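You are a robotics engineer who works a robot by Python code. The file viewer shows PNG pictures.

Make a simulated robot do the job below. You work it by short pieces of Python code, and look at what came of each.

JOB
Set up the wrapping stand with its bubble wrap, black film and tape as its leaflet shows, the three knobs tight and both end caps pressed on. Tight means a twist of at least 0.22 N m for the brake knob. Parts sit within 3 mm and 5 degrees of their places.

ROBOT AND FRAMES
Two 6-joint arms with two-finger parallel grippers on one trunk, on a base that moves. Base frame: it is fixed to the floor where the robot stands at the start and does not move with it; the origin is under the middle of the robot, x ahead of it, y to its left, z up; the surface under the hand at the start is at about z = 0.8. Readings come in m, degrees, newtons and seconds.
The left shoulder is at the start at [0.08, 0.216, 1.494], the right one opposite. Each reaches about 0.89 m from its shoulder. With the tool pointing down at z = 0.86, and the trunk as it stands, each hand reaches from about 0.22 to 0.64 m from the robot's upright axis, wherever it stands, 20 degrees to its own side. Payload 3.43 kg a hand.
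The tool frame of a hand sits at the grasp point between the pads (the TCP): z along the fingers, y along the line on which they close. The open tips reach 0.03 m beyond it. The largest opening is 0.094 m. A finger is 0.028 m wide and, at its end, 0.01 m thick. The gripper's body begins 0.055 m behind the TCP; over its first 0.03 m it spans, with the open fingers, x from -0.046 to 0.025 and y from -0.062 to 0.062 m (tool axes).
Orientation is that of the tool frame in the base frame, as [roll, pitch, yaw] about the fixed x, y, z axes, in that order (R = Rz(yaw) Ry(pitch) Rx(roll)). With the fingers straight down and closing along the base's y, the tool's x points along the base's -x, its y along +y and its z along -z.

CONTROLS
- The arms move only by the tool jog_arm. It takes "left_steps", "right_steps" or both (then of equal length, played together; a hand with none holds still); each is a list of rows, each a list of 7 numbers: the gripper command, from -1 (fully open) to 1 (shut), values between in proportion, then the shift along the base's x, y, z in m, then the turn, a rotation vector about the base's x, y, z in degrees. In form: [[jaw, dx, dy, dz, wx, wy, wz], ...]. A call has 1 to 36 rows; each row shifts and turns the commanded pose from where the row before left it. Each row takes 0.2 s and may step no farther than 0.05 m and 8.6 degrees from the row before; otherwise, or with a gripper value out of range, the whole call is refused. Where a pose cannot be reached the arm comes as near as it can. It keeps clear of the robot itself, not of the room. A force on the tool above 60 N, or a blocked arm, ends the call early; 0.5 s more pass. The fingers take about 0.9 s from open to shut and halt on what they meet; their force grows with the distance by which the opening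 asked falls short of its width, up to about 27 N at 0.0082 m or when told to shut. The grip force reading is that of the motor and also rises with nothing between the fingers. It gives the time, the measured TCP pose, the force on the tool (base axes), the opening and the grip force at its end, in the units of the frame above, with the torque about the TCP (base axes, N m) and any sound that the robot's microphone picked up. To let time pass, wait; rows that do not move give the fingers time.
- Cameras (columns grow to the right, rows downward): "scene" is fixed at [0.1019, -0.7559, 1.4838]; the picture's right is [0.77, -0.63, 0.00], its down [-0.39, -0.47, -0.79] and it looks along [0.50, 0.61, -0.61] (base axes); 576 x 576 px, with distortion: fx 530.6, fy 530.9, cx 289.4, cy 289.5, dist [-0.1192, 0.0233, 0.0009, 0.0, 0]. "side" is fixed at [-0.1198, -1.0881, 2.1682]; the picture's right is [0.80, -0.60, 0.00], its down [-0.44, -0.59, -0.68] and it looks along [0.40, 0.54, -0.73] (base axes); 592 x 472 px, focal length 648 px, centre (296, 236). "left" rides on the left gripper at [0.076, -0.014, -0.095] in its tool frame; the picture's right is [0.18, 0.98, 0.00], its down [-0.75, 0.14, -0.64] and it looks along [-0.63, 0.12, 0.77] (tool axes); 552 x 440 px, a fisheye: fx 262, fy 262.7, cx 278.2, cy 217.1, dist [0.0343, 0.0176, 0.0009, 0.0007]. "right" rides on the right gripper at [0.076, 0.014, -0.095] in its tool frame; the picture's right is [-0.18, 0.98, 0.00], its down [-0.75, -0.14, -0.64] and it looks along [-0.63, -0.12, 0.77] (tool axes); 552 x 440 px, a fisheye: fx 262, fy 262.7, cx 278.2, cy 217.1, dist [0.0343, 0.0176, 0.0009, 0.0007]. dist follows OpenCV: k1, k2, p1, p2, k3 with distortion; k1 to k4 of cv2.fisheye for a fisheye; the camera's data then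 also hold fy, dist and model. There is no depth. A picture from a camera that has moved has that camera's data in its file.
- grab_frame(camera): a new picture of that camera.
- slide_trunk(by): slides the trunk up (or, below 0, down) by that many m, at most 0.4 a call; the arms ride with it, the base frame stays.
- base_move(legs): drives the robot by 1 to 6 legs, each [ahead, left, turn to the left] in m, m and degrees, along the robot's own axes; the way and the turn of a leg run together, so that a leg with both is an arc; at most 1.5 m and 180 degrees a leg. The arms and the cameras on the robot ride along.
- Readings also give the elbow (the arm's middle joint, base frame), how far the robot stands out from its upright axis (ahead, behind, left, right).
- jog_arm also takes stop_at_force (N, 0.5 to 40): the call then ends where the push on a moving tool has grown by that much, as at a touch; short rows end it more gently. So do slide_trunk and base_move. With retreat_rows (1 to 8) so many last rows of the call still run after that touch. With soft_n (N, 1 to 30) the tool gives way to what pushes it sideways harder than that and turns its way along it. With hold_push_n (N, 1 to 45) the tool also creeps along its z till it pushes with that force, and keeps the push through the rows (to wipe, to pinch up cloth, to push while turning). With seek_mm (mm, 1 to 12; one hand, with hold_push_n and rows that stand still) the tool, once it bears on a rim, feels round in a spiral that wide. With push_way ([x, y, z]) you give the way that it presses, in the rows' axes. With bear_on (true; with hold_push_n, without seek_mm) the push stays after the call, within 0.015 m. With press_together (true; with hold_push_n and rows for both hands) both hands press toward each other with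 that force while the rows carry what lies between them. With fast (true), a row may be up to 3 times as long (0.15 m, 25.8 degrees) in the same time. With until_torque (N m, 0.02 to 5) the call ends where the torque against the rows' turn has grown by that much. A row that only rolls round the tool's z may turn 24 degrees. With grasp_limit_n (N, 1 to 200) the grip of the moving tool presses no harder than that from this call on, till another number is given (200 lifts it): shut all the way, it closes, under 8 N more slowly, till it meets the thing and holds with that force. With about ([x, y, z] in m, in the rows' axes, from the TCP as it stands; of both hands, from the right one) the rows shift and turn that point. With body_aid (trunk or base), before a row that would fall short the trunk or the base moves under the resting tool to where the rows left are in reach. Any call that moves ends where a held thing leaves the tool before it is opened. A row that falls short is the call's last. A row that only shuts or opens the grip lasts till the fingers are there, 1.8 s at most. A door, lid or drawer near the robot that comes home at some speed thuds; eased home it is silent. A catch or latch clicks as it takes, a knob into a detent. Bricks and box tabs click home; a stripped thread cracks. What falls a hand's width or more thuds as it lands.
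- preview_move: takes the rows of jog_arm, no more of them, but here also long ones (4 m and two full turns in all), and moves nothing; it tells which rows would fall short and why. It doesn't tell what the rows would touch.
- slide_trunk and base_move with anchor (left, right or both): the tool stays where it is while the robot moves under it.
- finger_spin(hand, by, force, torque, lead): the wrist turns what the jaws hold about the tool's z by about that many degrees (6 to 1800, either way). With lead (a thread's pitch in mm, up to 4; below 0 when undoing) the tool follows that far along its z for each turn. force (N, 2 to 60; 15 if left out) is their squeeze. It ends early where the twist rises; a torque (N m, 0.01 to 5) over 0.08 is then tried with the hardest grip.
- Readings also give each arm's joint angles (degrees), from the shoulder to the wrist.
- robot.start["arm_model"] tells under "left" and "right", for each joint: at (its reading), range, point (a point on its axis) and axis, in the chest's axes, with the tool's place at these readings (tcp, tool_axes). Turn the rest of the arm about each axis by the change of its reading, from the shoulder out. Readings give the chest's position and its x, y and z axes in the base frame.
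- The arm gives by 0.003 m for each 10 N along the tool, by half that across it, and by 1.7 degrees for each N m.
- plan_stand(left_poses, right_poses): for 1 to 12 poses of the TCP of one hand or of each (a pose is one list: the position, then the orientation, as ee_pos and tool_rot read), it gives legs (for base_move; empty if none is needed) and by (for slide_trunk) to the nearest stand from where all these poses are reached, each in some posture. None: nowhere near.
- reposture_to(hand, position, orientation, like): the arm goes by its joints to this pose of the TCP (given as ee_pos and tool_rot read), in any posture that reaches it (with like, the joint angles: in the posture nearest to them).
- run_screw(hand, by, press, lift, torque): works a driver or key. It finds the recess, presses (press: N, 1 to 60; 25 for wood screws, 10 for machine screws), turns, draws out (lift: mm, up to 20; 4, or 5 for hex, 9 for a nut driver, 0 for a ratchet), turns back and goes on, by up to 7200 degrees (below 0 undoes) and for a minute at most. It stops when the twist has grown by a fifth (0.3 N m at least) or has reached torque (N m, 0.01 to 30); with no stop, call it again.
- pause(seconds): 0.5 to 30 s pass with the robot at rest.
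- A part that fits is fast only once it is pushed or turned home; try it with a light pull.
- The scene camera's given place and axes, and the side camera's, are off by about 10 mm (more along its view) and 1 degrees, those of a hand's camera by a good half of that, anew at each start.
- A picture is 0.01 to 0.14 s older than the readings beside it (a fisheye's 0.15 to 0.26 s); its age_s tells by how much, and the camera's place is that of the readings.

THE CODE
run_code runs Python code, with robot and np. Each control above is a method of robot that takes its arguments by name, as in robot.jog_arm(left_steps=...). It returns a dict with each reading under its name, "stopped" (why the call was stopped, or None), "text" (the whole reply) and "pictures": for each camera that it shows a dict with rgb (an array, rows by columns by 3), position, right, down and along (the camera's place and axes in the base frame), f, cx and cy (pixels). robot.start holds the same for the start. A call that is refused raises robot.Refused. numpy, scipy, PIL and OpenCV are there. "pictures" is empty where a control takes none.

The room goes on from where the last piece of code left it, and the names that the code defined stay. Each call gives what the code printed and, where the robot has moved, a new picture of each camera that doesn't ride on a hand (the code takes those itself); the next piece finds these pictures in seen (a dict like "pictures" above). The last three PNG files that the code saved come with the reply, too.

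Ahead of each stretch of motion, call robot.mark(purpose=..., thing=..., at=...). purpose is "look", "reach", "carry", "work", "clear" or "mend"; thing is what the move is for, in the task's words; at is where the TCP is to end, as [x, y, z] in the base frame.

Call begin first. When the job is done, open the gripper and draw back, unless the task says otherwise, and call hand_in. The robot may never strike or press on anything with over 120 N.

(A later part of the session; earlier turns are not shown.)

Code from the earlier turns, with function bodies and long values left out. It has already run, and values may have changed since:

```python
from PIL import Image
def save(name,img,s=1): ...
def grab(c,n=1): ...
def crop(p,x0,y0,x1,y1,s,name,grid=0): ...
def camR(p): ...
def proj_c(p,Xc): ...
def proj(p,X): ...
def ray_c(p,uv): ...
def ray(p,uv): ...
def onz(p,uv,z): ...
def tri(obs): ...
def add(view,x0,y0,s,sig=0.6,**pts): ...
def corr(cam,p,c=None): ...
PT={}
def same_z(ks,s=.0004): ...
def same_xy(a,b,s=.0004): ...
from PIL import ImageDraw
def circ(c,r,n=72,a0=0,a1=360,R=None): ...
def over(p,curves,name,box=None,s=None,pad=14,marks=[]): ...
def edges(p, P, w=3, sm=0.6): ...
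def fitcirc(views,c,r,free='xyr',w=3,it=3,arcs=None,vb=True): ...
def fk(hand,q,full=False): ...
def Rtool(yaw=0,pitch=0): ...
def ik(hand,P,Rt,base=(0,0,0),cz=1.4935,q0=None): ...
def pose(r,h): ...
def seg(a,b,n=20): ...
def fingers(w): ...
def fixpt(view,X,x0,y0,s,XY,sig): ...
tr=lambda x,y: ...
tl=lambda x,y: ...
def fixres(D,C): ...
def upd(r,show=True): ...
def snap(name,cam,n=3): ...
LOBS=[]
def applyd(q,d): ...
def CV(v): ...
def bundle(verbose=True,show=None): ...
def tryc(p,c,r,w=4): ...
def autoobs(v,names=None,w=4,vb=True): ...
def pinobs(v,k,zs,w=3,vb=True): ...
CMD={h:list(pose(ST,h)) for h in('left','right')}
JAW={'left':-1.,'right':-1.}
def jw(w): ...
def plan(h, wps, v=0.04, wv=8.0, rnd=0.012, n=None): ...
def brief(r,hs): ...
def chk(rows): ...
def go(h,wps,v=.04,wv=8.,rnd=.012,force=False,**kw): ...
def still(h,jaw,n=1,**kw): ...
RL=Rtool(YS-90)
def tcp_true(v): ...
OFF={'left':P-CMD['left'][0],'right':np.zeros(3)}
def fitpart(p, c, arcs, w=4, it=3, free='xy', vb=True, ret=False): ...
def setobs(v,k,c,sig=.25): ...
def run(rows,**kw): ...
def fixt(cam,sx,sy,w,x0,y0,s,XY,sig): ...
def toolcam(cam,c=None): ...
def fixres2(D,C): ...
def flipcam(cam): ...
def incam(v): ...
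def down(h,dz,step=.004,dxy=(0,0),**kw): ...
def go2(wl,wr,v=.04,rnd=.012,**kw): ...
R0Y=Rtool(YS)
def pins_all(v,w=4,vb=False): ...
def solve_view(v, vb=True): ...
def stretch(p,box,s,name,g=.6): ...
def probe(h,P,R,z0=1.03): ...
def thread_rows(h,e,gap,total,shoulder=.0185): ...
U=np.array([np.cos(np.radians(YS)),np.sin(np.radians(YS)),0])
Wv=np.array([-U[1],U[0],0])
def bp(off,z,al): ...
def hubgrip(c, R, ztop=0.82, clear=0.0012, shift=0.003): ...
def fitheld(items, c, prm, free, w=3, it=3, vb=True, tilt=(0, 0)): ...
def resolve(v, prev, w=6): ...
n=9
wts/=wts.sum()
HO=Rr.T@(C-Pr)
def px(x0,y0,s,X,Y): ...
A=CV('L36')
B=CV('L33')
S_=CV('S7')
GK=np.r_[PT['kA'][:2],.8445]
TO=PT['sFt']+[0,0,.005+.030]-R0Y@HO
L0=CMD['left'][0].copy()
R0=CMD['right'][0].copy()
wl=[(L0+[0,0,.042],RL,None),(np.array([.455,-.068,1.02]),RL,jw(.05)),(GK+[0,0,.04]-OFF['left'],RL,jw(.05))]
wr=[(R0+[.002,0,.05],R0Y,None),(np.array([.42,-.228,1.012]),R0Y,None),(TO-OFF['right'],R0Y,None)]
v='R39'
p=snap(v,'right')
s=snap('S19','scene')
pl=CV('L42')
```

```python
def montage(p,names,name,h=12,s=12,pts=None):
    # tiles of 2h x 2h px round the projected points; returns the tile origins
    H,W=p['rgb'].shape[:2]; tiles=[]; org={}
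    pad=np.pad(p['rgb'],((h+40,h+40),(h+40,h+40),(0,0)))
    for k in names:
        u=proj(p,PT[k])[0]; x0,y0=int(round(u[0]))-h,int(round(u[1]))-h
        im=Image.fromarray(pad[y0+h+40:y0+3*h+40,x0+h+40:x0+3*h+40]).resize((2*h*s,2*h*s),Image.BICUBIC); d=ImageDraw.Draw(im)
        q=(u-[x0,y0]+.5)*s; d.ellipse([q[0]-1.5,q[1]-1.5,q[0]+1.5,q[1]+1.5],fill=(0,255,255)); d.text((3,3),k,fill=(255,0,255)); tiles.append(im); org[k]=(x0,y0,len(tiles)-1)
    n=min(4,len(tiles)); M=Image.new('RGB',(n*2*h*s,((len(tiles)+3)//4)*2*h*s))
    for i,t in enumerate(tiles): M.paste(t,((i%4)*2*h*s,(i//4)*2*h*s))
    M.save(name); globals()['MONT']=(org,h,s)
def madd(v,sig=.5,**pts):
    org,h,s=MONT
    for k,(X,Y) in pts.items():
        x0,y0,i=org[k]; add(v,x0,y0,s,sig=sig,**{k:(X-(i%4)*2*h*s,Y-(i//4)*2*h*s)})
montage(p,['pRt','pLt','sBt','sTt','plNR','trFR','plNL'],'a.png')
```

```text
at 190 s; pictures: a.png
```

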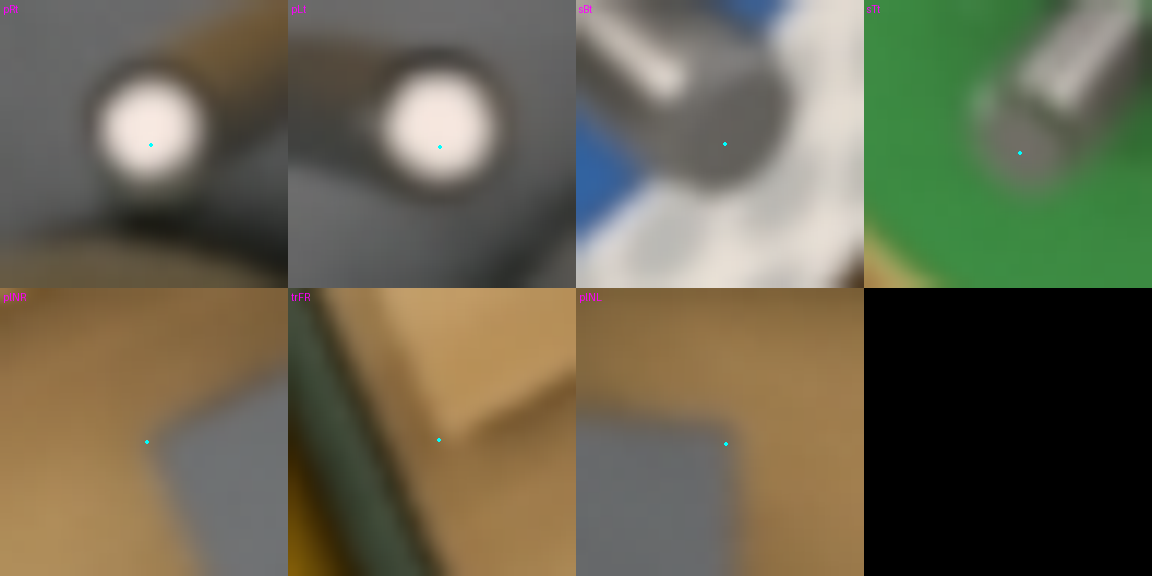

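```python
madd(v,sig=.35,pRt=(151,128),pLt=(440,127)); madd(v,sig=.5,sBt=(724,126),sTt=(1027,150)); madd(v,sig=.7,plNR=(141,436),trFR=(446,446),plNL=(738,425))
solve_view(v); pinobs(v,'sFt',[.90,.91,.92],w=2); pinobs(v,'pRt',[.85,.89],w=2); pinobs(v,'pLt',[.85,.89],w=2); P,R=solve_view(v); p=CV(v); s=CV('S19')
c0=P+R@HO; print('geo e',np.round((c0-PT['sFt'])*1e3,1))
items=[(p,'r',-.0105,165,195),(p,'r',-.0135,-55,55),(p,'rh','h',0,360)]
C,Rm,S,cv=fitheld(items,c0,dict(r=.0263,rh=.0054,h=0.),['x','y','z','h']); print('   e',np.round((C-PT['sFt'])*1e3,1),'W',(C-PT['sFt'])@Wv*1e3)
d=PT['sFt']-s['position']; d[2]=0; d/=np.linalg.norm(d); lat=np.array([d[1],-d[0],0]); print(lat,'hand lat',(C-PT['sFt'])@lat*1e3)
it=[(s,'r',-.0105,88,110),(s,'r',-.0105,-115,-88),(s,'r','t',50,88),(s,'r','t',-88,-50)]
Cs,_,S,cs=fitheld(it,C,dict(r=.0263,t=-.0135),['x','y','r'],w=2.5); print('    lat',round((Cs-PT['sFt'])@lat*1e3,2))
pinobs('S19','sFt',[.945,.948,.95],w=2); LOBS[:]=[o for o in LOBS if o[0]!='S19']
over(p,cv+[seg(PT['sFb'],PT['sFt'],60)],'a.png',box=(215,110,345,245),s=7)
over(s,cs+[seg(PT['sFb'],PT['sFt'],60)],'c.png',box=(260,235,315,290),s=14)
```

```text
R39 n 7 0 rms 0.81 sd [0.31 0.31 0.29] tcp [ 0.5789 -0.1839  1.0156] off [-0.3 -0.9  3. ] rot [ 0.37 -0.31  0.01]
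R39 sFt - - -
R39 pRt 0.1(d7.5) 0.2(d7.6)
R39 pLt 0.0(d7.8) -0.1(d7.7)
R39 n 7 4 rms 0.72 sd [0.3  0.31 0.28] tcp [ 0.5789 -0.1839  1.0157] off [-0.4 -0.9  3. ] rot [ 0.37 -0.31  0.  ]
geo e [ 1.8 -1.3 35.5]
c [ 0.5798 -0.1834  0.9955] tilt [0. 0.] {'r': 26.3, 'rh': 5.4, 'h': np.float64(0.23)} 8:-0.04/0.16 24:0.00/0.24 87:0.00/0.38
   e [ 1.8 -1.4 35. ] W -1.1102183570344033
[ 0.7802 -0.6255  0.    ] hand lat 2.2475758185727472
c [ 0.5796 -0.1827  0.9955] tilt [0. 0.] {'r': np.float64(25.52), 't': -13.5} 8:0.26/0.36 8:-0.04/0.07 9:-0.10/0.12 8:0.10/0.58
    lat 1.58
S19 sFt - - -0.9(d7.3)
a.png box (215, 110, 345, 245) s 7
c.png box (260, 235, 315, 290) s 14
at 190 s; pictures: a.png, c.png
```

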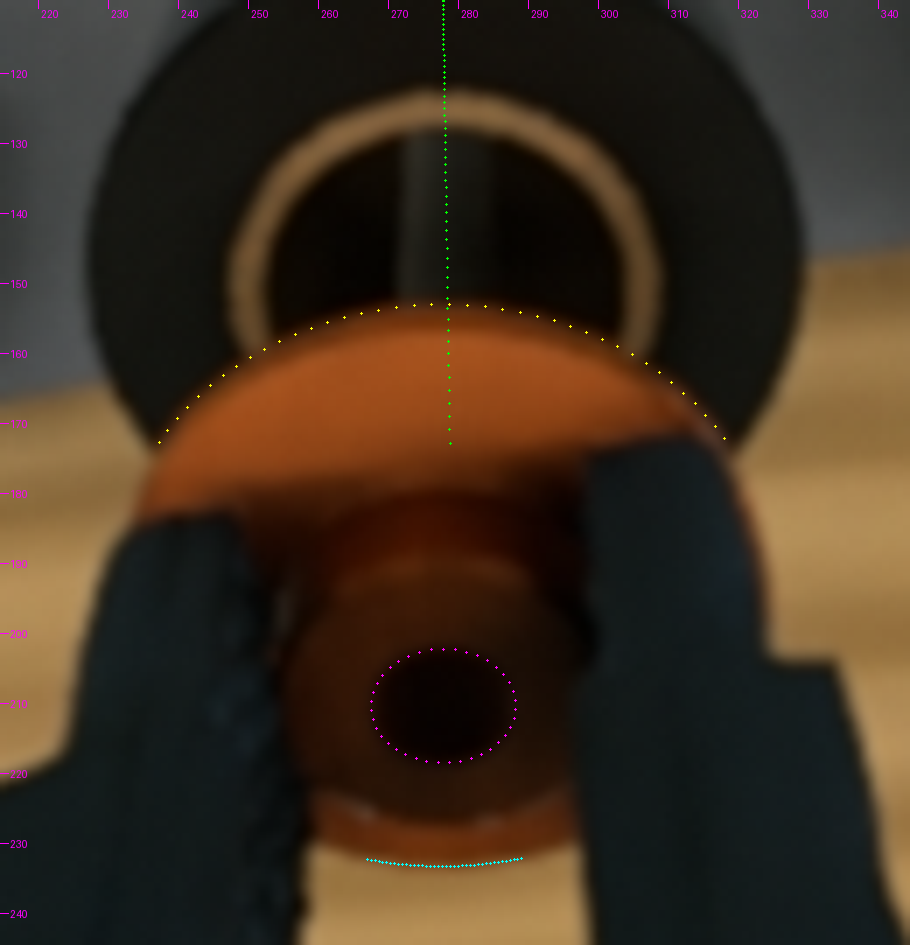

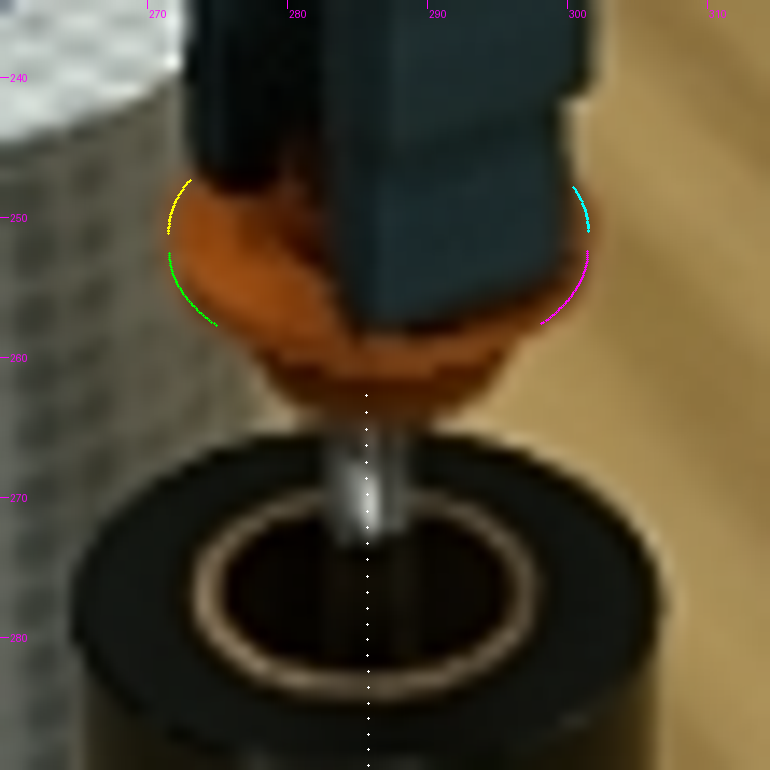

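```python
Pl,Rl=tcp_true('L42'); dl=GK-Pl; print(dl)
j=JAW['right']
rr=[[j,-.0015,.0013,-.0015,0,0,0],[j,0,0,-.002,0,0,0]]+[[j,0,0,-.0022,0,0,0]]*7
rl=np.c_[np.linspace(JAW['left'],jw(.046),n),np.outer(wts,dl),np.zeros((n,3))]
r=run({'left':rl,'right':rr},stop_at_force=4)
v='R40'; p=snap(v,'right'); s=snap('S20','scene'); pl=snap('L43','left')
resolve(v,'R39',w=6); solve_view(v); pinobs(v,'pRt',[.85,.89],w=2); pinobs(v,'pLt',[.85,.89],w=2); P,R=solve_view(v); p=CV(v)
c0=P+R@HO; print('geo e',np.round((c0-PT['sFt'])*1e3,1))
items=[(p,'r',-.0105,165,195),(p,'r',-.0135,-55,55),(p,'rh','h',0,360)]
C,Rm,S,cv=fitheld(items,c0,dict(r=.0263,rh=.0054,h=0.),['x','y','z','h']); print('   e',np.round((C-PT['sFt'])*1e3,1),'hand lat',(C-PT['sFt'])@lat*1e3)
it=[(s,'r',-.0105,88,110),(s,'r',-.0105,-115,-88),(s,'r','t',50,88),(s,'r','t',-88,-50)]
Cs,_,S,cs=fitheld(it,C,dict(r=.0263,t=-.0135),['x','y','r'],w=2.5); print('    lat',round((Cs-PT['sFt'])@lat*1e3,2))
it=[(pl,'r',-.0005,100,260),(pl,'rh',0,0,360)]
Ck,_,S,cv=fitheld(it,PT['kA'],dict(r=.0176,rh=.00475),['x','y','z']); print(Ck-tcp_true('L43')[0])
over(pl,cv,'a.png',box=(190,100,380,260),s=5)
```

```text
[ 0.     -0.0008 -0.0367]
left pos [ 0.447  -0.0703  0.8459] -cmd [-0.7  4.8  0.1] rot [-0.   0.   0.2] F [-0.5, 0.1, -0.4] T [-0.02, 0.0, 0.0] w 0.0468 ff 0.0
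right pos [ 0.5751 -0.1819  0.996 ] -cmd [-2.6 -0.2  2.3] rot [ 0.35 -0.36  0.1 ] F [1.5, 0.5, 0.2] T [0.03, -0.03, -0.04] w 0.0247 ff 20.5
t 192.8 chest [0.0693, -0.0007, 1.5054] stopped None | left joints allow a turn about the tool's z of: [110.0, -220.0] / right joints allow a turn about the tool's z of: [150.0, -180.0]
R40 cam in tool [ 77.   13.6 -93.9] rot [-0.05  0.12  0.17]
L43 cam in tool [ 76.9 -16.7 -96. ] rot [ 0.13 -0.03  0.03]
R40 pRt [-2.5 -3.8] 0.99 | pLt [-3.2 -4.2] 0.98 | sBt [-1.9 -4.1] 0.93 | sTt [-2.1 -3. ] 0.97 | plNR [-1.4 -2.3] 0.99 | trFR [-1.2 -2.4] 1.00 | plNL [-1.3 -2.7] 0.99
R40 n 7 0 rms 0.87 sd [0.35 0.28 0.27] tcp [ 0.5763 -0.1827  0.9971] off [-1.5 -1.1  3.3] rot [ 0.42 -0.37 -0.03]
R40 pRt -0.1(d7.5) 0.1(d7.5)
R40 pLt 0.1(d7.8) 0.1(d7.7)
R40 n 7 4 rms 0.77 sd [0.35 0.28 0.26] tcp [ 0.5762 -0.1827  0.9971] off [-1.5 -1.1  3.3] rot [ 0.42 -0.38 -0.03]
geo e [-0.9 -0.1 16.9]
c [ 0.5773 -0.1821  0.9768] tilt [0. 0.] {'r': 26.3, 'rh': 5.4, 'h': np.float64(0.28)} 8:-0.03/0.14 23:-0.00/0.20 73:0.08/0.46
   e [-0.8 -0.  16.3] hand lat -0.5600497361261518
c [ 0.5772 -0.1824  0.9768] tilt [0. 0.] {'r': np.float64(25.97), 't': -13.5} 8:0.02/0.03 8:-0.12/0.26 9:-0.01/0.22 9:0.10/0.47
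    lat -0.44
c [ 0.4451 -0.0654  0.8283] tilt [0. 0.] {'r': 17.6, 'rh': 4.75} 40:0.14/0.36 89:-0.50/0.48
[-0.001   0.0037 -0.0178]
a.png box (190, 100, 380, 260) s 5
at 193 s; pictures: scene, side, a.png
```

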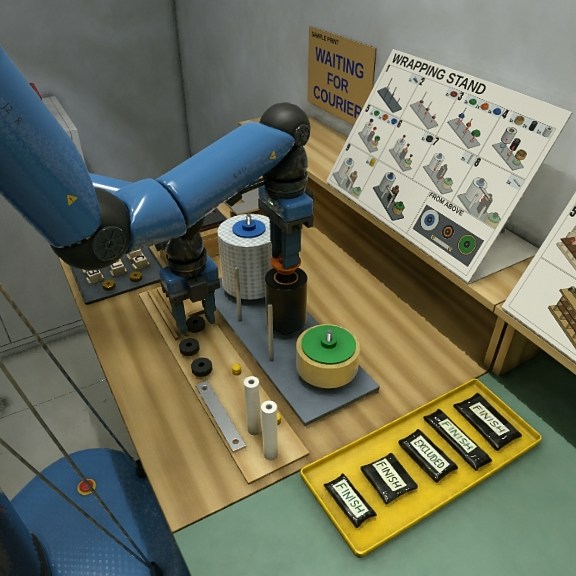

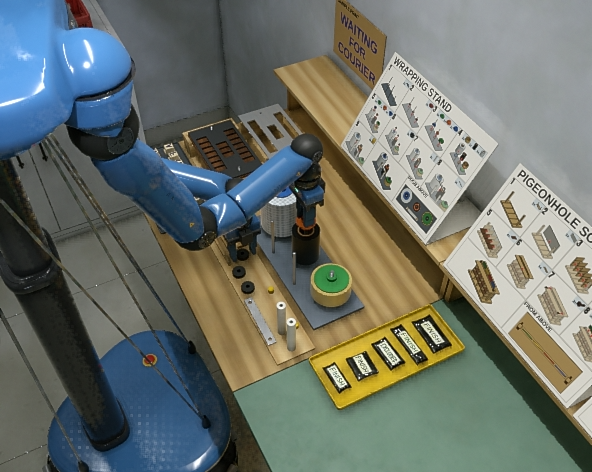

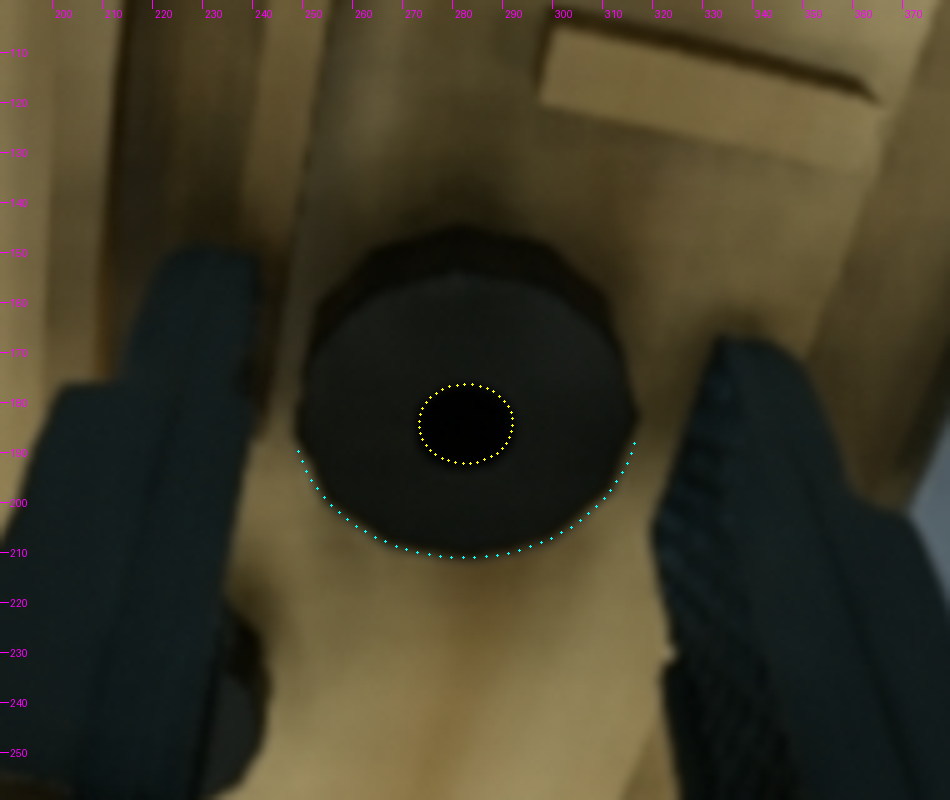

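```python
rr=[[j,.0006,0,-.001,0,0,0]]+[[j,0,0,-.0018,0,0,0]]*4+[[j,0,0,-.004,0,0,0]]*5+[[j,0,0,-.0021,0,0,0]]*4
rl=[[JAW['left'],-.0005,0,-.001,0,0,0]]+[[1,0,0,0,0,0,0]]*(len(rr)-1)
r=run({'left':rl,'right':rr},stop_at_force=5)
```

```text
left pos [ 0.446  -0.0693  0.8456] -cmd [-1.2  5.8  0.8] rot [-0.   0.   0.2] F [-0.8, 0.2, 1.4] T [0.0, -0.03, -0.02] w 0.0335 ff 19.6
right pos [ 0.576  -0.1811  0.9652] -cmd [-2.3  0.6  3.3] rot [ 0.27 -0.24  0.  ] F [0.0, -0.2, 0.2] T [-0.01, 0.0, 0.0] w 0.0247 ff 20.5
t 196.2 chest [0.0688, -0.0008, 1.5054] stopped stopped in row 14 (right hand): the force on the tool changed by as much as was asked; the commanded pose now lies on the row's line, as far along as the tool got | left joints allow a turn about the tool's z of: [110.0, -220.0] / right joints allow a turn about the tool's z of: [150.0, -180.0] / stopped in row 14 (right hand): the force on the tool changed by as much as was asked; the commanded pose now lies on the row's line, as far along as the tool got
at 196 s; pictures: scene, side
```

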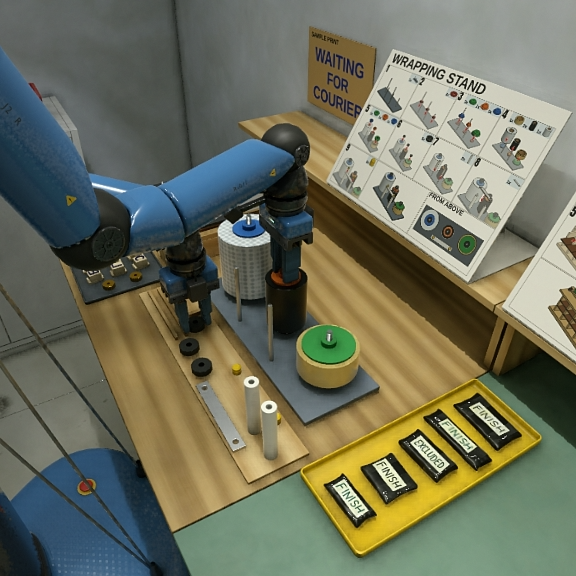

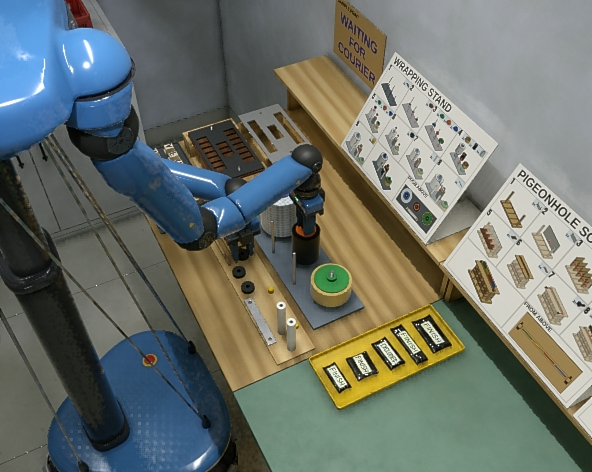

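```python
v='R41'; p=snap(v,'right'); pl=snap('L44','left')
resolve(v,'R40',w=7); P,R=solve_view(v); p=CV(v)
over(p,[circ(PT['sFt'],.004)],'a.png',box=(190,110,370,270),s=5)
Pl,Rl=tcp_true('L44'); print(Pl)
it=[(pl,'r',-.0005,150,210),(pl,'r','b',-50,50),(pl,'rh',0,0,360)]
Ck,_,S,cv=fitheld(it,np.r_[Pl[:2],Pl[2]-.0218],dict(r=.0176,rh=.00475,b=-.016),['x','y','rh','b','r']); print(Ck-Pl)
HK=Rl.T@(Ck-Pl); print(HK)
over(pl,cv,'b.png',box=(190,100,380,260),s=5)
```

```text
R41 cam in tool [ 75.8  13.3 -94.3] rot [-0.07 -0.06  0.11]
L44 cam in tool [ 75.8 -15.6 -93. ] rot [ 0.12 -0.1   0.  ]
R41 pRt [-1.6 -0.5] 0.96 | pLt [-1.1 -0.5] 0.97 | sTt [-1.2 -0.1] 0.97 | plNR [-0.6 -0. ] 0.99 | trFR [-0.3 -0.3] 0.99 | plNL [-0.3  0. ] 1.00
R41 n 6 0 rms 0.81 sd [0.23 0.25 0.24] tcp [ 0.5767 -0.1827  0.9654] off [-1.7 -1.   3.5] rot [ 0.31 -0.31 -0.08]
a.png box (190, 110, 370, 270) s 5
[ 0.4461 -0.0694  0.8429]
c [ 0.4458 -0.0698  0.8211] tilt [0. 0.] {'r': np.float64(17.75), 'rh': np.float64(5.32), 'b': np.float64(-11.79)} 15:0.01/0.20 24:-0.02/0.39 90:0.00/0.26
[-0.0003 -0.0004 -0.0218]
[-0.0004 -0.0002  0.0218]
b.png box (190, 100, 380, 260) s 5
at 196 s; pictures: a.png, b.png
```

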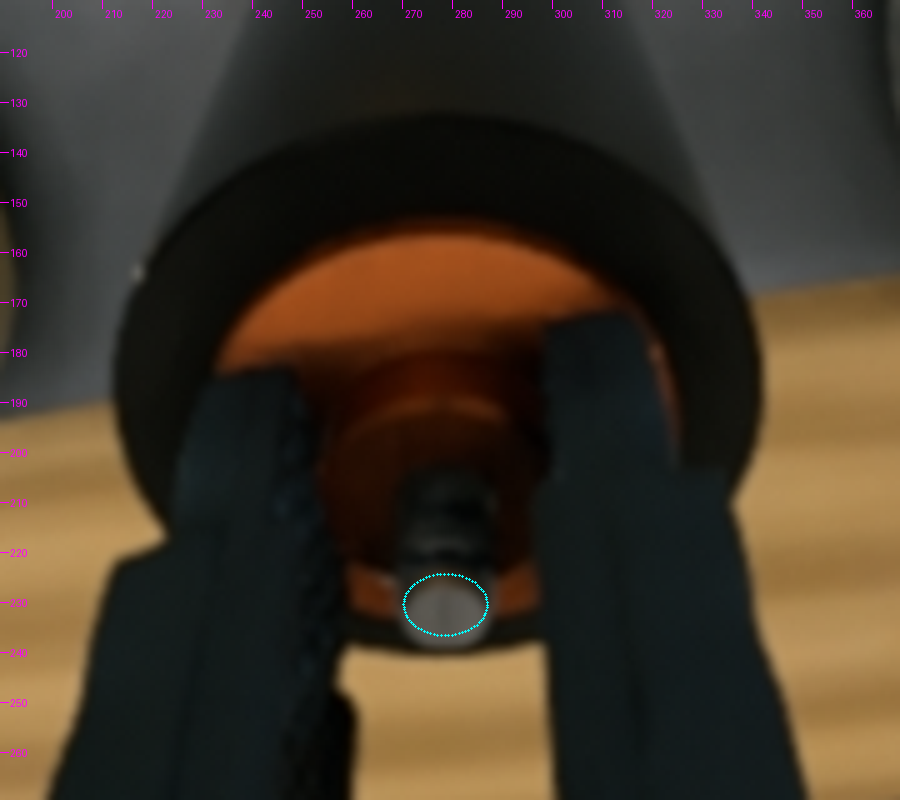

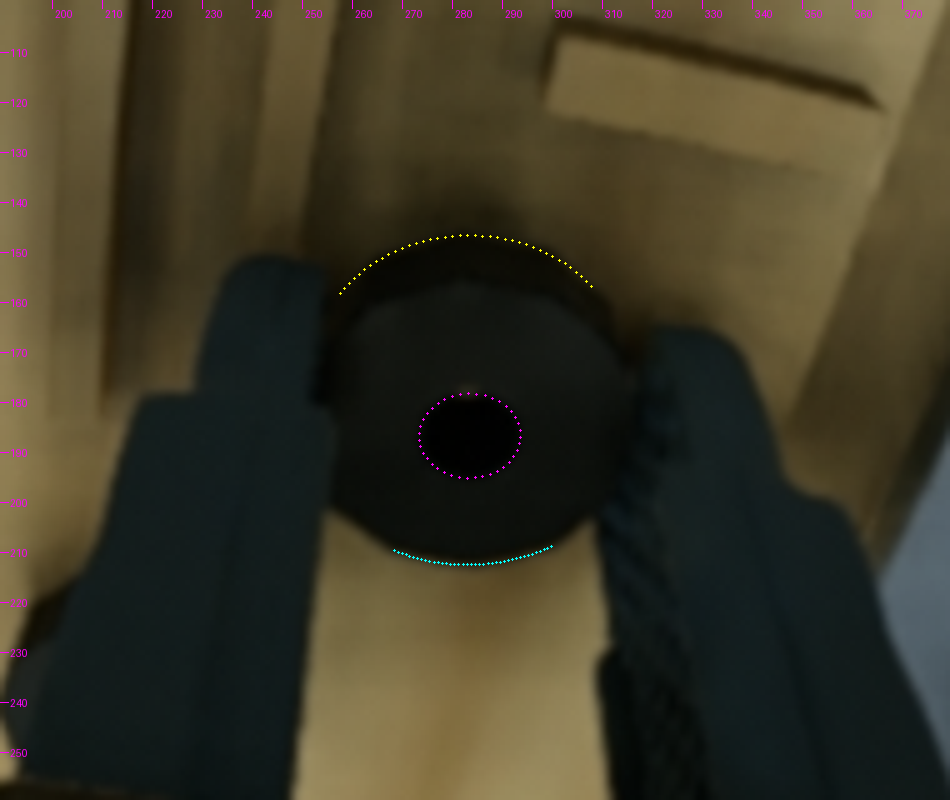

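```python
robot.mark(purpose='clear',thing='orange upper cone',at=[.577,-.182,1.0])
r=run({'right':[[jw(.046),0,0,-.0005,0,0,0]]})
OFF['left']=np.array([-.002,.0045,.002]); OFF['right']=np.array([-.002,-.0005,.0025])
TK=PT['sBt']+[0,0,.004+.017]-R0Y@HK; GC=np.r_[PT['kC'][:2],.8435]; print(TK)
L0=CMD['left'][0].copy(); R0=CMD['right'][0].copy()
wl=[(L0+[0,0,.04],RL,None),(np.array([.46,.0,1.0]),Rtool(-60),None),(np.array([.51,.0,1.036]),Rtool(-40),None),(TK-OFF['left']+[-.004,.002,.006],R0Y,None),(TK-OFF['left'],R0Y,None)]
wr=[(R0+[0,0,.04],R0Y,None),(np.array([.48,-.205,1.0]),R0Y,None),(np.array([.40,-.185,.96]),R0Y,jw(.05)),(GC+[0,0,.04]-OFF['right'],R0Y,jw(.05))]
robot.mark(purpose='carry',thing='knob for the bubble wrap spindle',at=list(TK))
r=go2(wl,wr,v=.035)
```

```text
right pos [ 0.5761 -0.181   0.9649] -cmd [-2.2  0.7  3.5] rot [ 0.15 -0.33  0.  ] F [0.6, 0.4, 3.6] T [-0.04, 0.02, 0.02] w 0.0457 ff 0.2
t 196.9 chest [0.0685, -0.0007, 1.5054] stopped None | right joints allow a turn about the tool's z of: [150.0, -180.0]
[ 0.5985 -0.0425  1.0291]
left pos [ 0.5992 -0.0419  1.028 ] -cmd [-1.3  5.1  0.9] rot [-0.08  0.11  0.  ] F [0.4, 0.6, -0.4] T [-0.01, -0.03, 0.02] w 0.0335 ff 20.1
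right pos [ 0.3961 -0.1739  0.8848] -cmd [-0.7 -0.4  3.8] rot [ 0.38 -0.16  0.1 ] F [0.1, 0.6, 2.0] T [-0.02, 0.05, -0.01] w 0.0502 ff 0.1
t 200.4 chest [0.069, -0.0009, 1.5054] stopped None | left joints allow a turn about the tool's z of: [190.0, -150.0] / right joints allow a turn about the tool's z of: [150.0, -190.0]
at 200 s; pictures: scene, side
```

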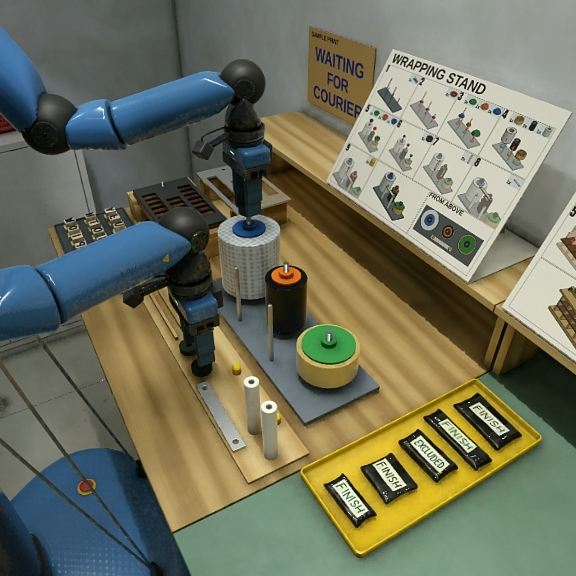

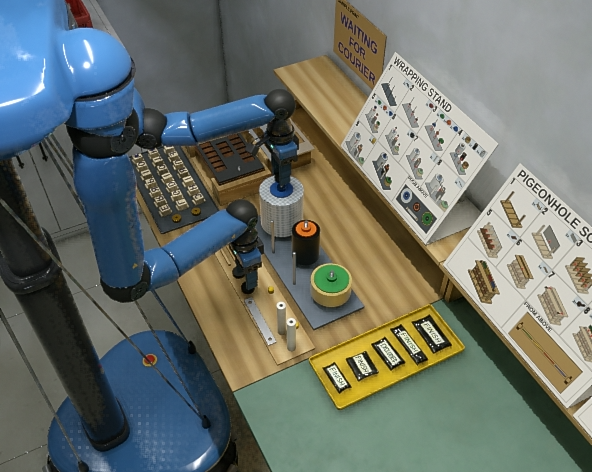

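```python
v='L45'; p=snap(v,'left'); s=snap('S21','scene'); pr=snap('R42','right')
over(p,[np.array([PT[k] for k in('plNL','plFL','sBt','sFt','sTt','pRt','pLt','trFL','cap1')])],'a.png',box=(0,0,552,440),s=2)
montage(p,['pLt','pRt','sFt','sTt','plNL','plFL','plNR'],'b.png')
crop(s,215,175,285,245,12,'c.png',10)
```

```text
L45 cam in tool [ 76.7 -13.9 -95.5] rot [-0.13 -0.02  0.  ]
R42 cam in tool [ 76.8  14.3 -93.4] rot [-0.06 -0.04  0.02]
a.png box (0, 0, 552, 440) s 2
at 200 s; pictures: a.png, b.png, c.png
```

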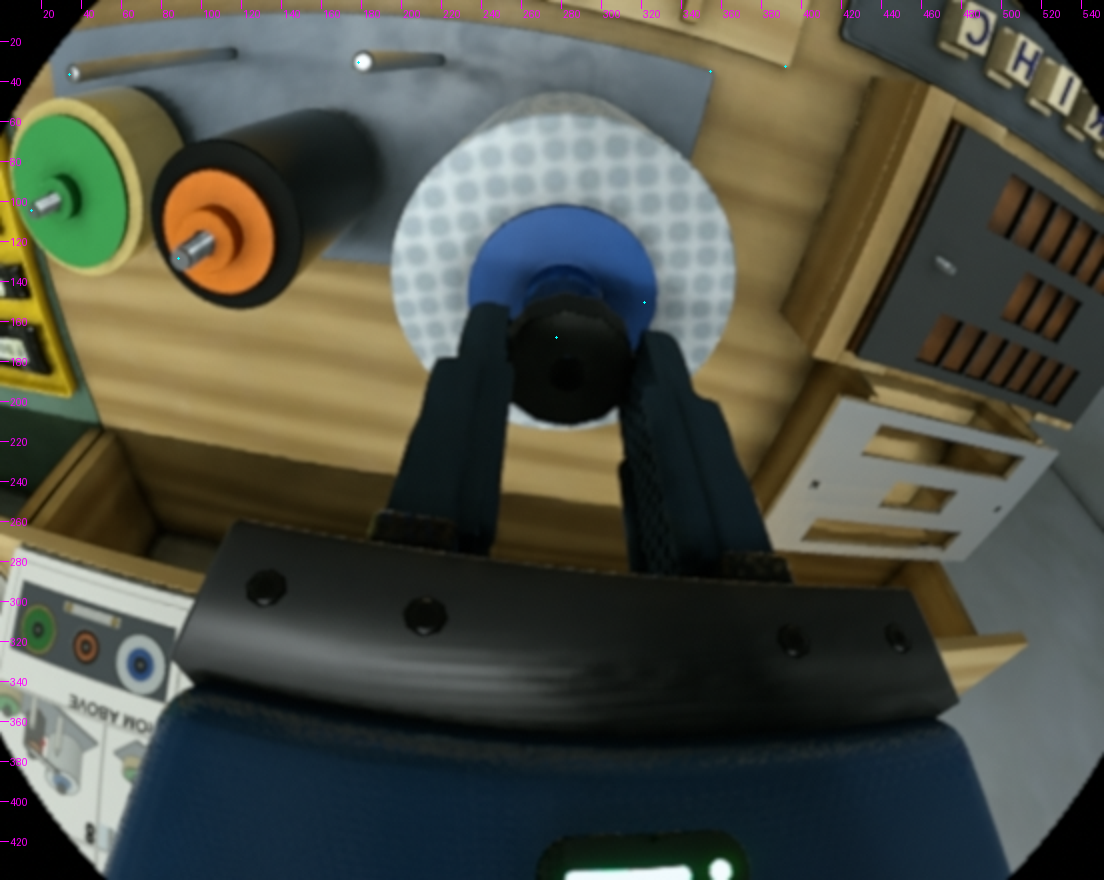

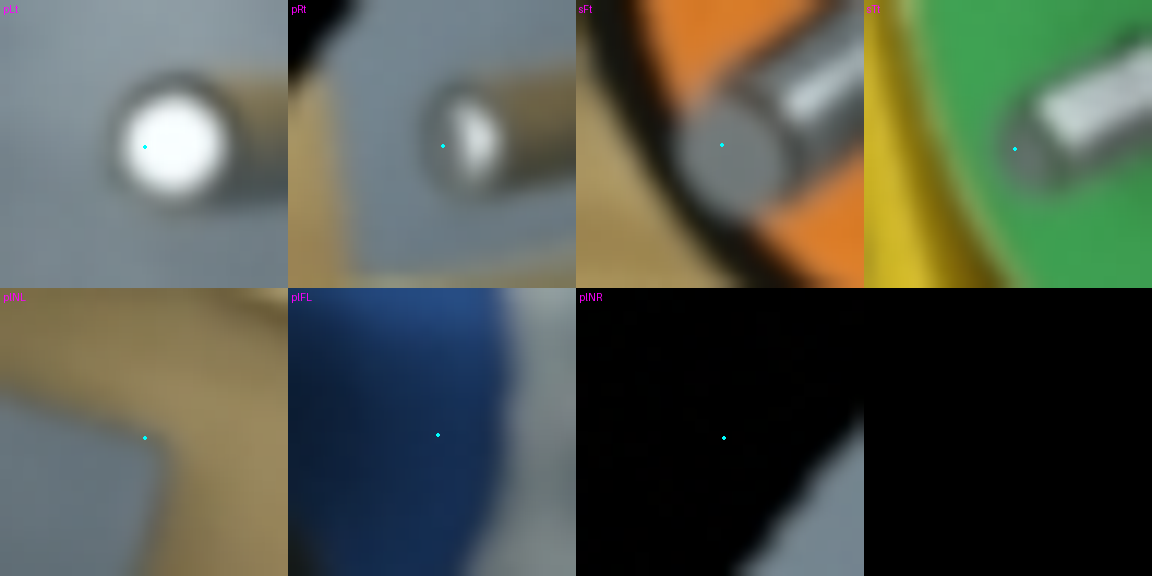

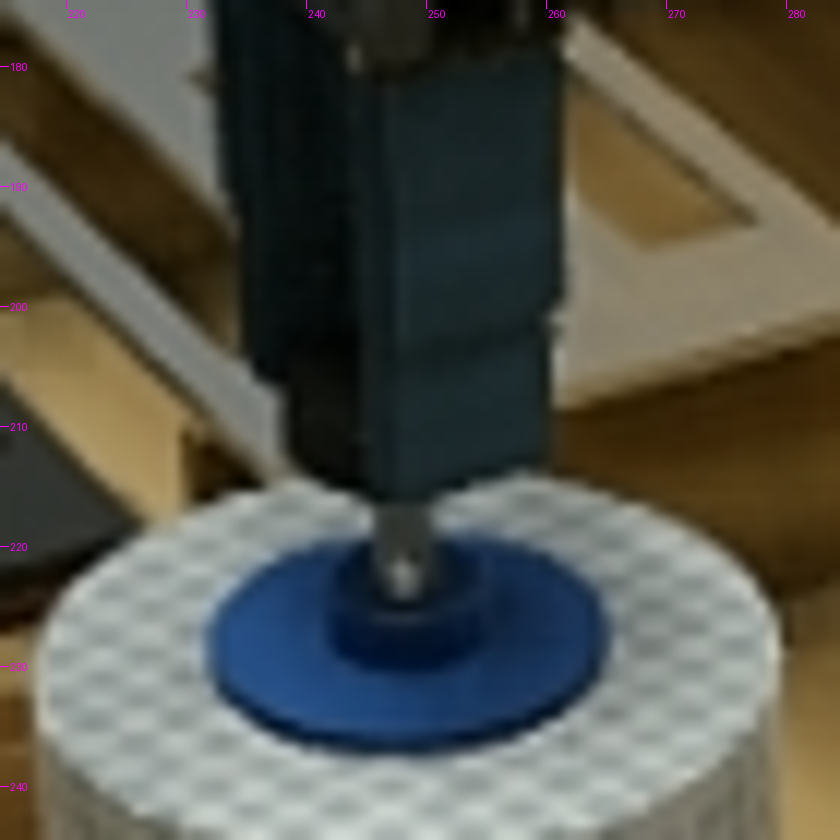

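```python
madd(v,sig=.35,pLt=(173,143)); madd(v,sig=.6,pRt=(455,141),sFt=(733,156),sTt=(1026,160),plNL=(172,446))
add(v,0,0,2,sig=.9,trFL=(790,68))
solve_view(v); pinobs(v,'pRt',[.84,.87,.90,.92],w=2); pinobs(v,'pLt',[.85,.89],w=2); pinobs(v,'sFt',[.95],w=2);P,R=solve_view(v); p=CV(v); s=CV('S21')
c0=P+R@HK; print('geo e',np.round((c0-PT['sBt'])*1e3,1))
it=[(p,'r',-.0005,150,210),(p,'r','b',-50,50),(p,'rh',0,0,360)]
Ck,_,S,cv=fitheld(it,c0,dict(r=.01775,rh=.005,b=-.012),['x','y','rh','b','r']); print('e',np.round((Ck-PT['sBt'])*1e3,1))
it=[(p,'r',-.0105,70,95),(p,'r',-.0105,-95,-70),(p,'r',-.0135,-60,60)]
Cb,_,S,cv2=fitheld(it,np.r_[PT['sBt'][:2],.9695],dict(r=.0318),['x','y','r']); print('cone',np.round((Cb-PT['sBt'])*1e3,1))
pp=dict(p); pp['rgb']=np.clip(255*(p['rgb']/255.)**.55,0,255).astype(np.uint8)
over(pp,cv+cv2,'a.png',box=(220,90,345,225),s=7)
ss=dict(s); ss['rgb']=np.clip(255*(s['rgb']/255.)**.6,0,255).astype(np.uint8)
over(ss,[circ(Ck,.0178),circ(Ck-[0,0,.012],.0178),circ(Ck-[0,0,.017],.0178),seg(PT['sBb'],PT['sBt'],60)],'c.png',box=(228,192,268,232),s=20)
```

```text
L45 n 6 0 rms 0.62 sd [0.38 0.44 0.49] tcp [ 0.5986 -0.0414  1.0267] off [-1.9  5.6 -0.4] rot [-0.01  0.11 -0.03]
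L45 pRt 0.3(d7.5) 0.5(d7.4) 0.3(d7.7) 0.3(d7.5)
L45 pLt 0.2(d7.5) 0.2(d7.5)
L45 sFt 0.0(d9.6)
L45 n 6 7 rms 0.55 sd [0.39 0.42 0.48] tcp [ 0.5986 -0.0414  1.0267] off [-1.9  5.6 -0.3] rot [-0.01  0.15 -0.06]
geo e [ 0.   1.1 18.7]
c [ 0.599  -0.0414  1.0049] tilt [0. 0.] {'r': np.float64(17.36), 'rh': np.float64(5.34), 'b': np.float64(-13.01)} 15:0.10/0.26 24:-0.05/0.58 35:0.01/0.21
e [ 0.1  1.4 18.7]
c [ 0.5983 -0.0427  0.9695] tilt [0. 0.] {'r': np.float64(31.97)} 8:0.00/0.10 8:0.02/0.10 30:-0.00/0.10
cone [ -0.6   0.1 -16.8]
a.png box (220, 90, 345, 225) s 7
c.png box (228, 192, 268, 232) s 20
at 200 s; pictures: a.png, c.png
```

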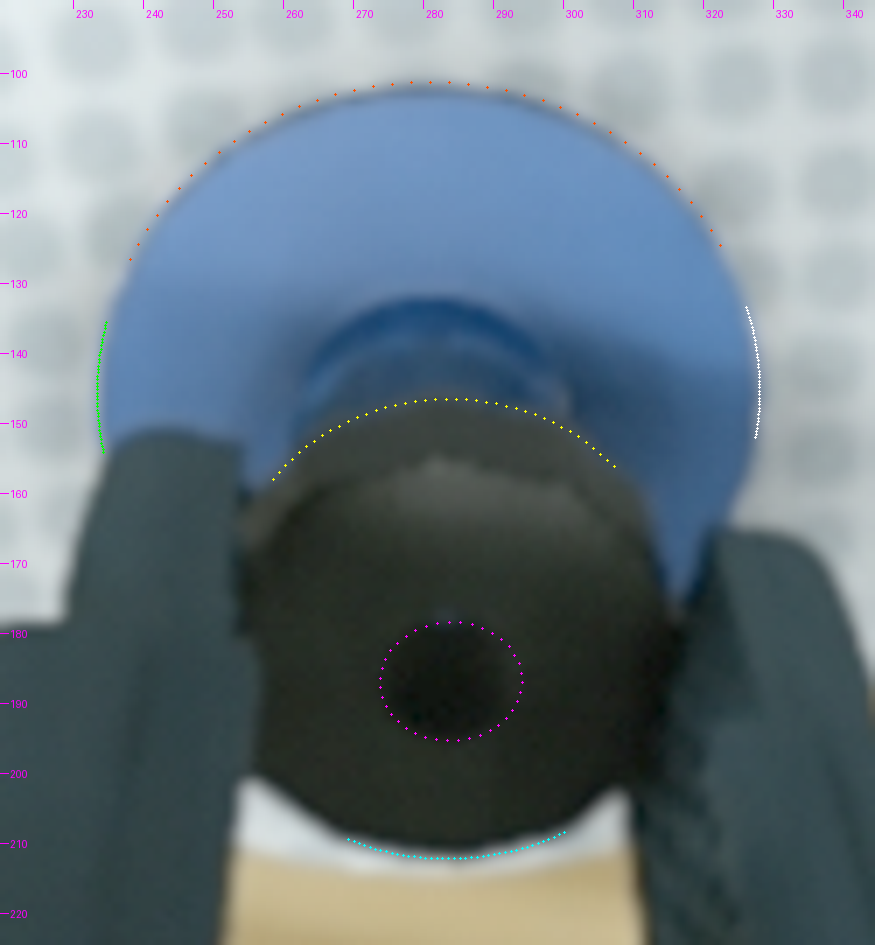

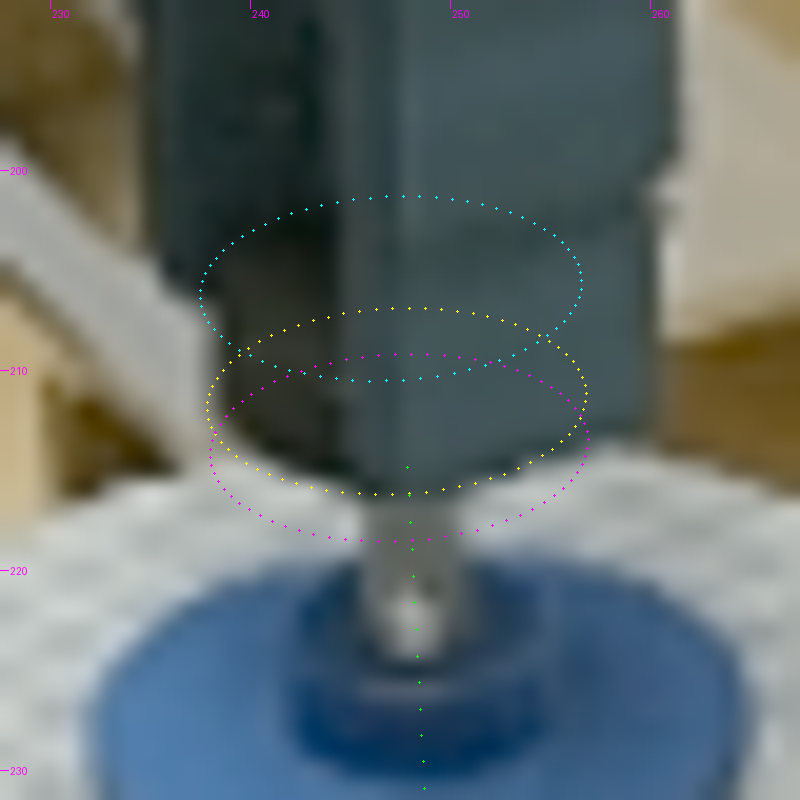

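```python
j=JAW['left']
rl=[[j,0,-.0013,0,0,0,0],[j,0,0,-.001,0,0,0]]+[[j,0,0,-.0015,0,0,0]]*14
r=run({'left':rl},stop_at_force=3)
v='L46'; p=snap(v,'left'); s=snap('S22','scene')
resolve(v,'L45',w=6); solve_view(v); pinobs(v,'pRt',[.84,.87,.90,.92],w=2); pinobs(v,'pLt',[.85,.89],w=2); P,R=solve_view(v); p=CV(v)
c0=P+R@HK; print('geo e',np.round((c0-PT['sBt'])*1e3,1))
def gam(p,g=.55):
    pp=dict(p); pp['rgb']=np.clip(255*(p['rgb']/255.)**g,0,255).astype(np.uint8); return pp
over(gam(p),[circ(c0,.005),circ(PT['sBt'],.004)],'a.png',box=(220,90,345,225),s=7)
over(gam(s),[circ(c0,.0175),circ(c0-[0,0,.011],.0175),seg(PT['sBb'],PT['sBt'],60)],'c.png',box=(228,192,268,232),s=20)
```

```text
left pos [ 0.5989 -0.0436  1.0151] -cmd [-1.6  4.7 -0.3] rot [ 0.02  0.1  -0.  ] F [-0.2, -1.1, -1.2] T [-0.07, -0.01, 0.01] w 0.0335 ff 20.4
t 203.1 chest [0.069, -0.0009, 1.5054] stopped stopped in row 11 (left hand): the force on the tool changed by as much as was asked; the commanded pose now lies on the row's line, as far along as the tool got | left joints allow a turn about the tool's z of: [190.0, -150.0] / stopped in row 11 (left hand): the force on the tool changed by as much as was asked; the commanded pose now lies on the row's line, as far along as the tool got
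L46 cam in tool [ 78.1 -13.3 -94.8] rot [0.21 0.02 0.1 ]
L46 pLt [ 1.4 -3.3] 0.99 | pRt [ 1.  -1.9] 0.48 | sFt [ 1.3 -3.1] 0.85 | sTt [ 0.7 -1.9] 0.95 | plNL [ 0.9 -2.2] 1.00 | trFL [ 0.9 -1.9] 0.99
L46 n 5 0 rms 0.58 sd [0.42 0.4  0.45] tcp [ 0.5989 -0.0423  1.0143] off [-1.7  6.  -1.2] rot [-0.24  0.1  -0.17]
L46 pRt 0.3(d7.5) 0.4(d7.4) 0.3(d7.6) 0.2(d7.5)
L46 pLt 0.2(d7.4) 0.1(d7.6)
L46 n 5 6 rms 0.49 sd [0.41 0.39 0.44] tcp [ 0.5988 -0.0423  1.0143] off [-1.7  6.  -1.2] rot [-0.24  0.12 -0.2 ]
geo e [0.3 0.1 6.2]
a.png box (220, 90, 345, 225) s 7
c.png box (228, 192, 268, 232) s 20
at 203 s; pictures: scene, side, a.png, c.png
```

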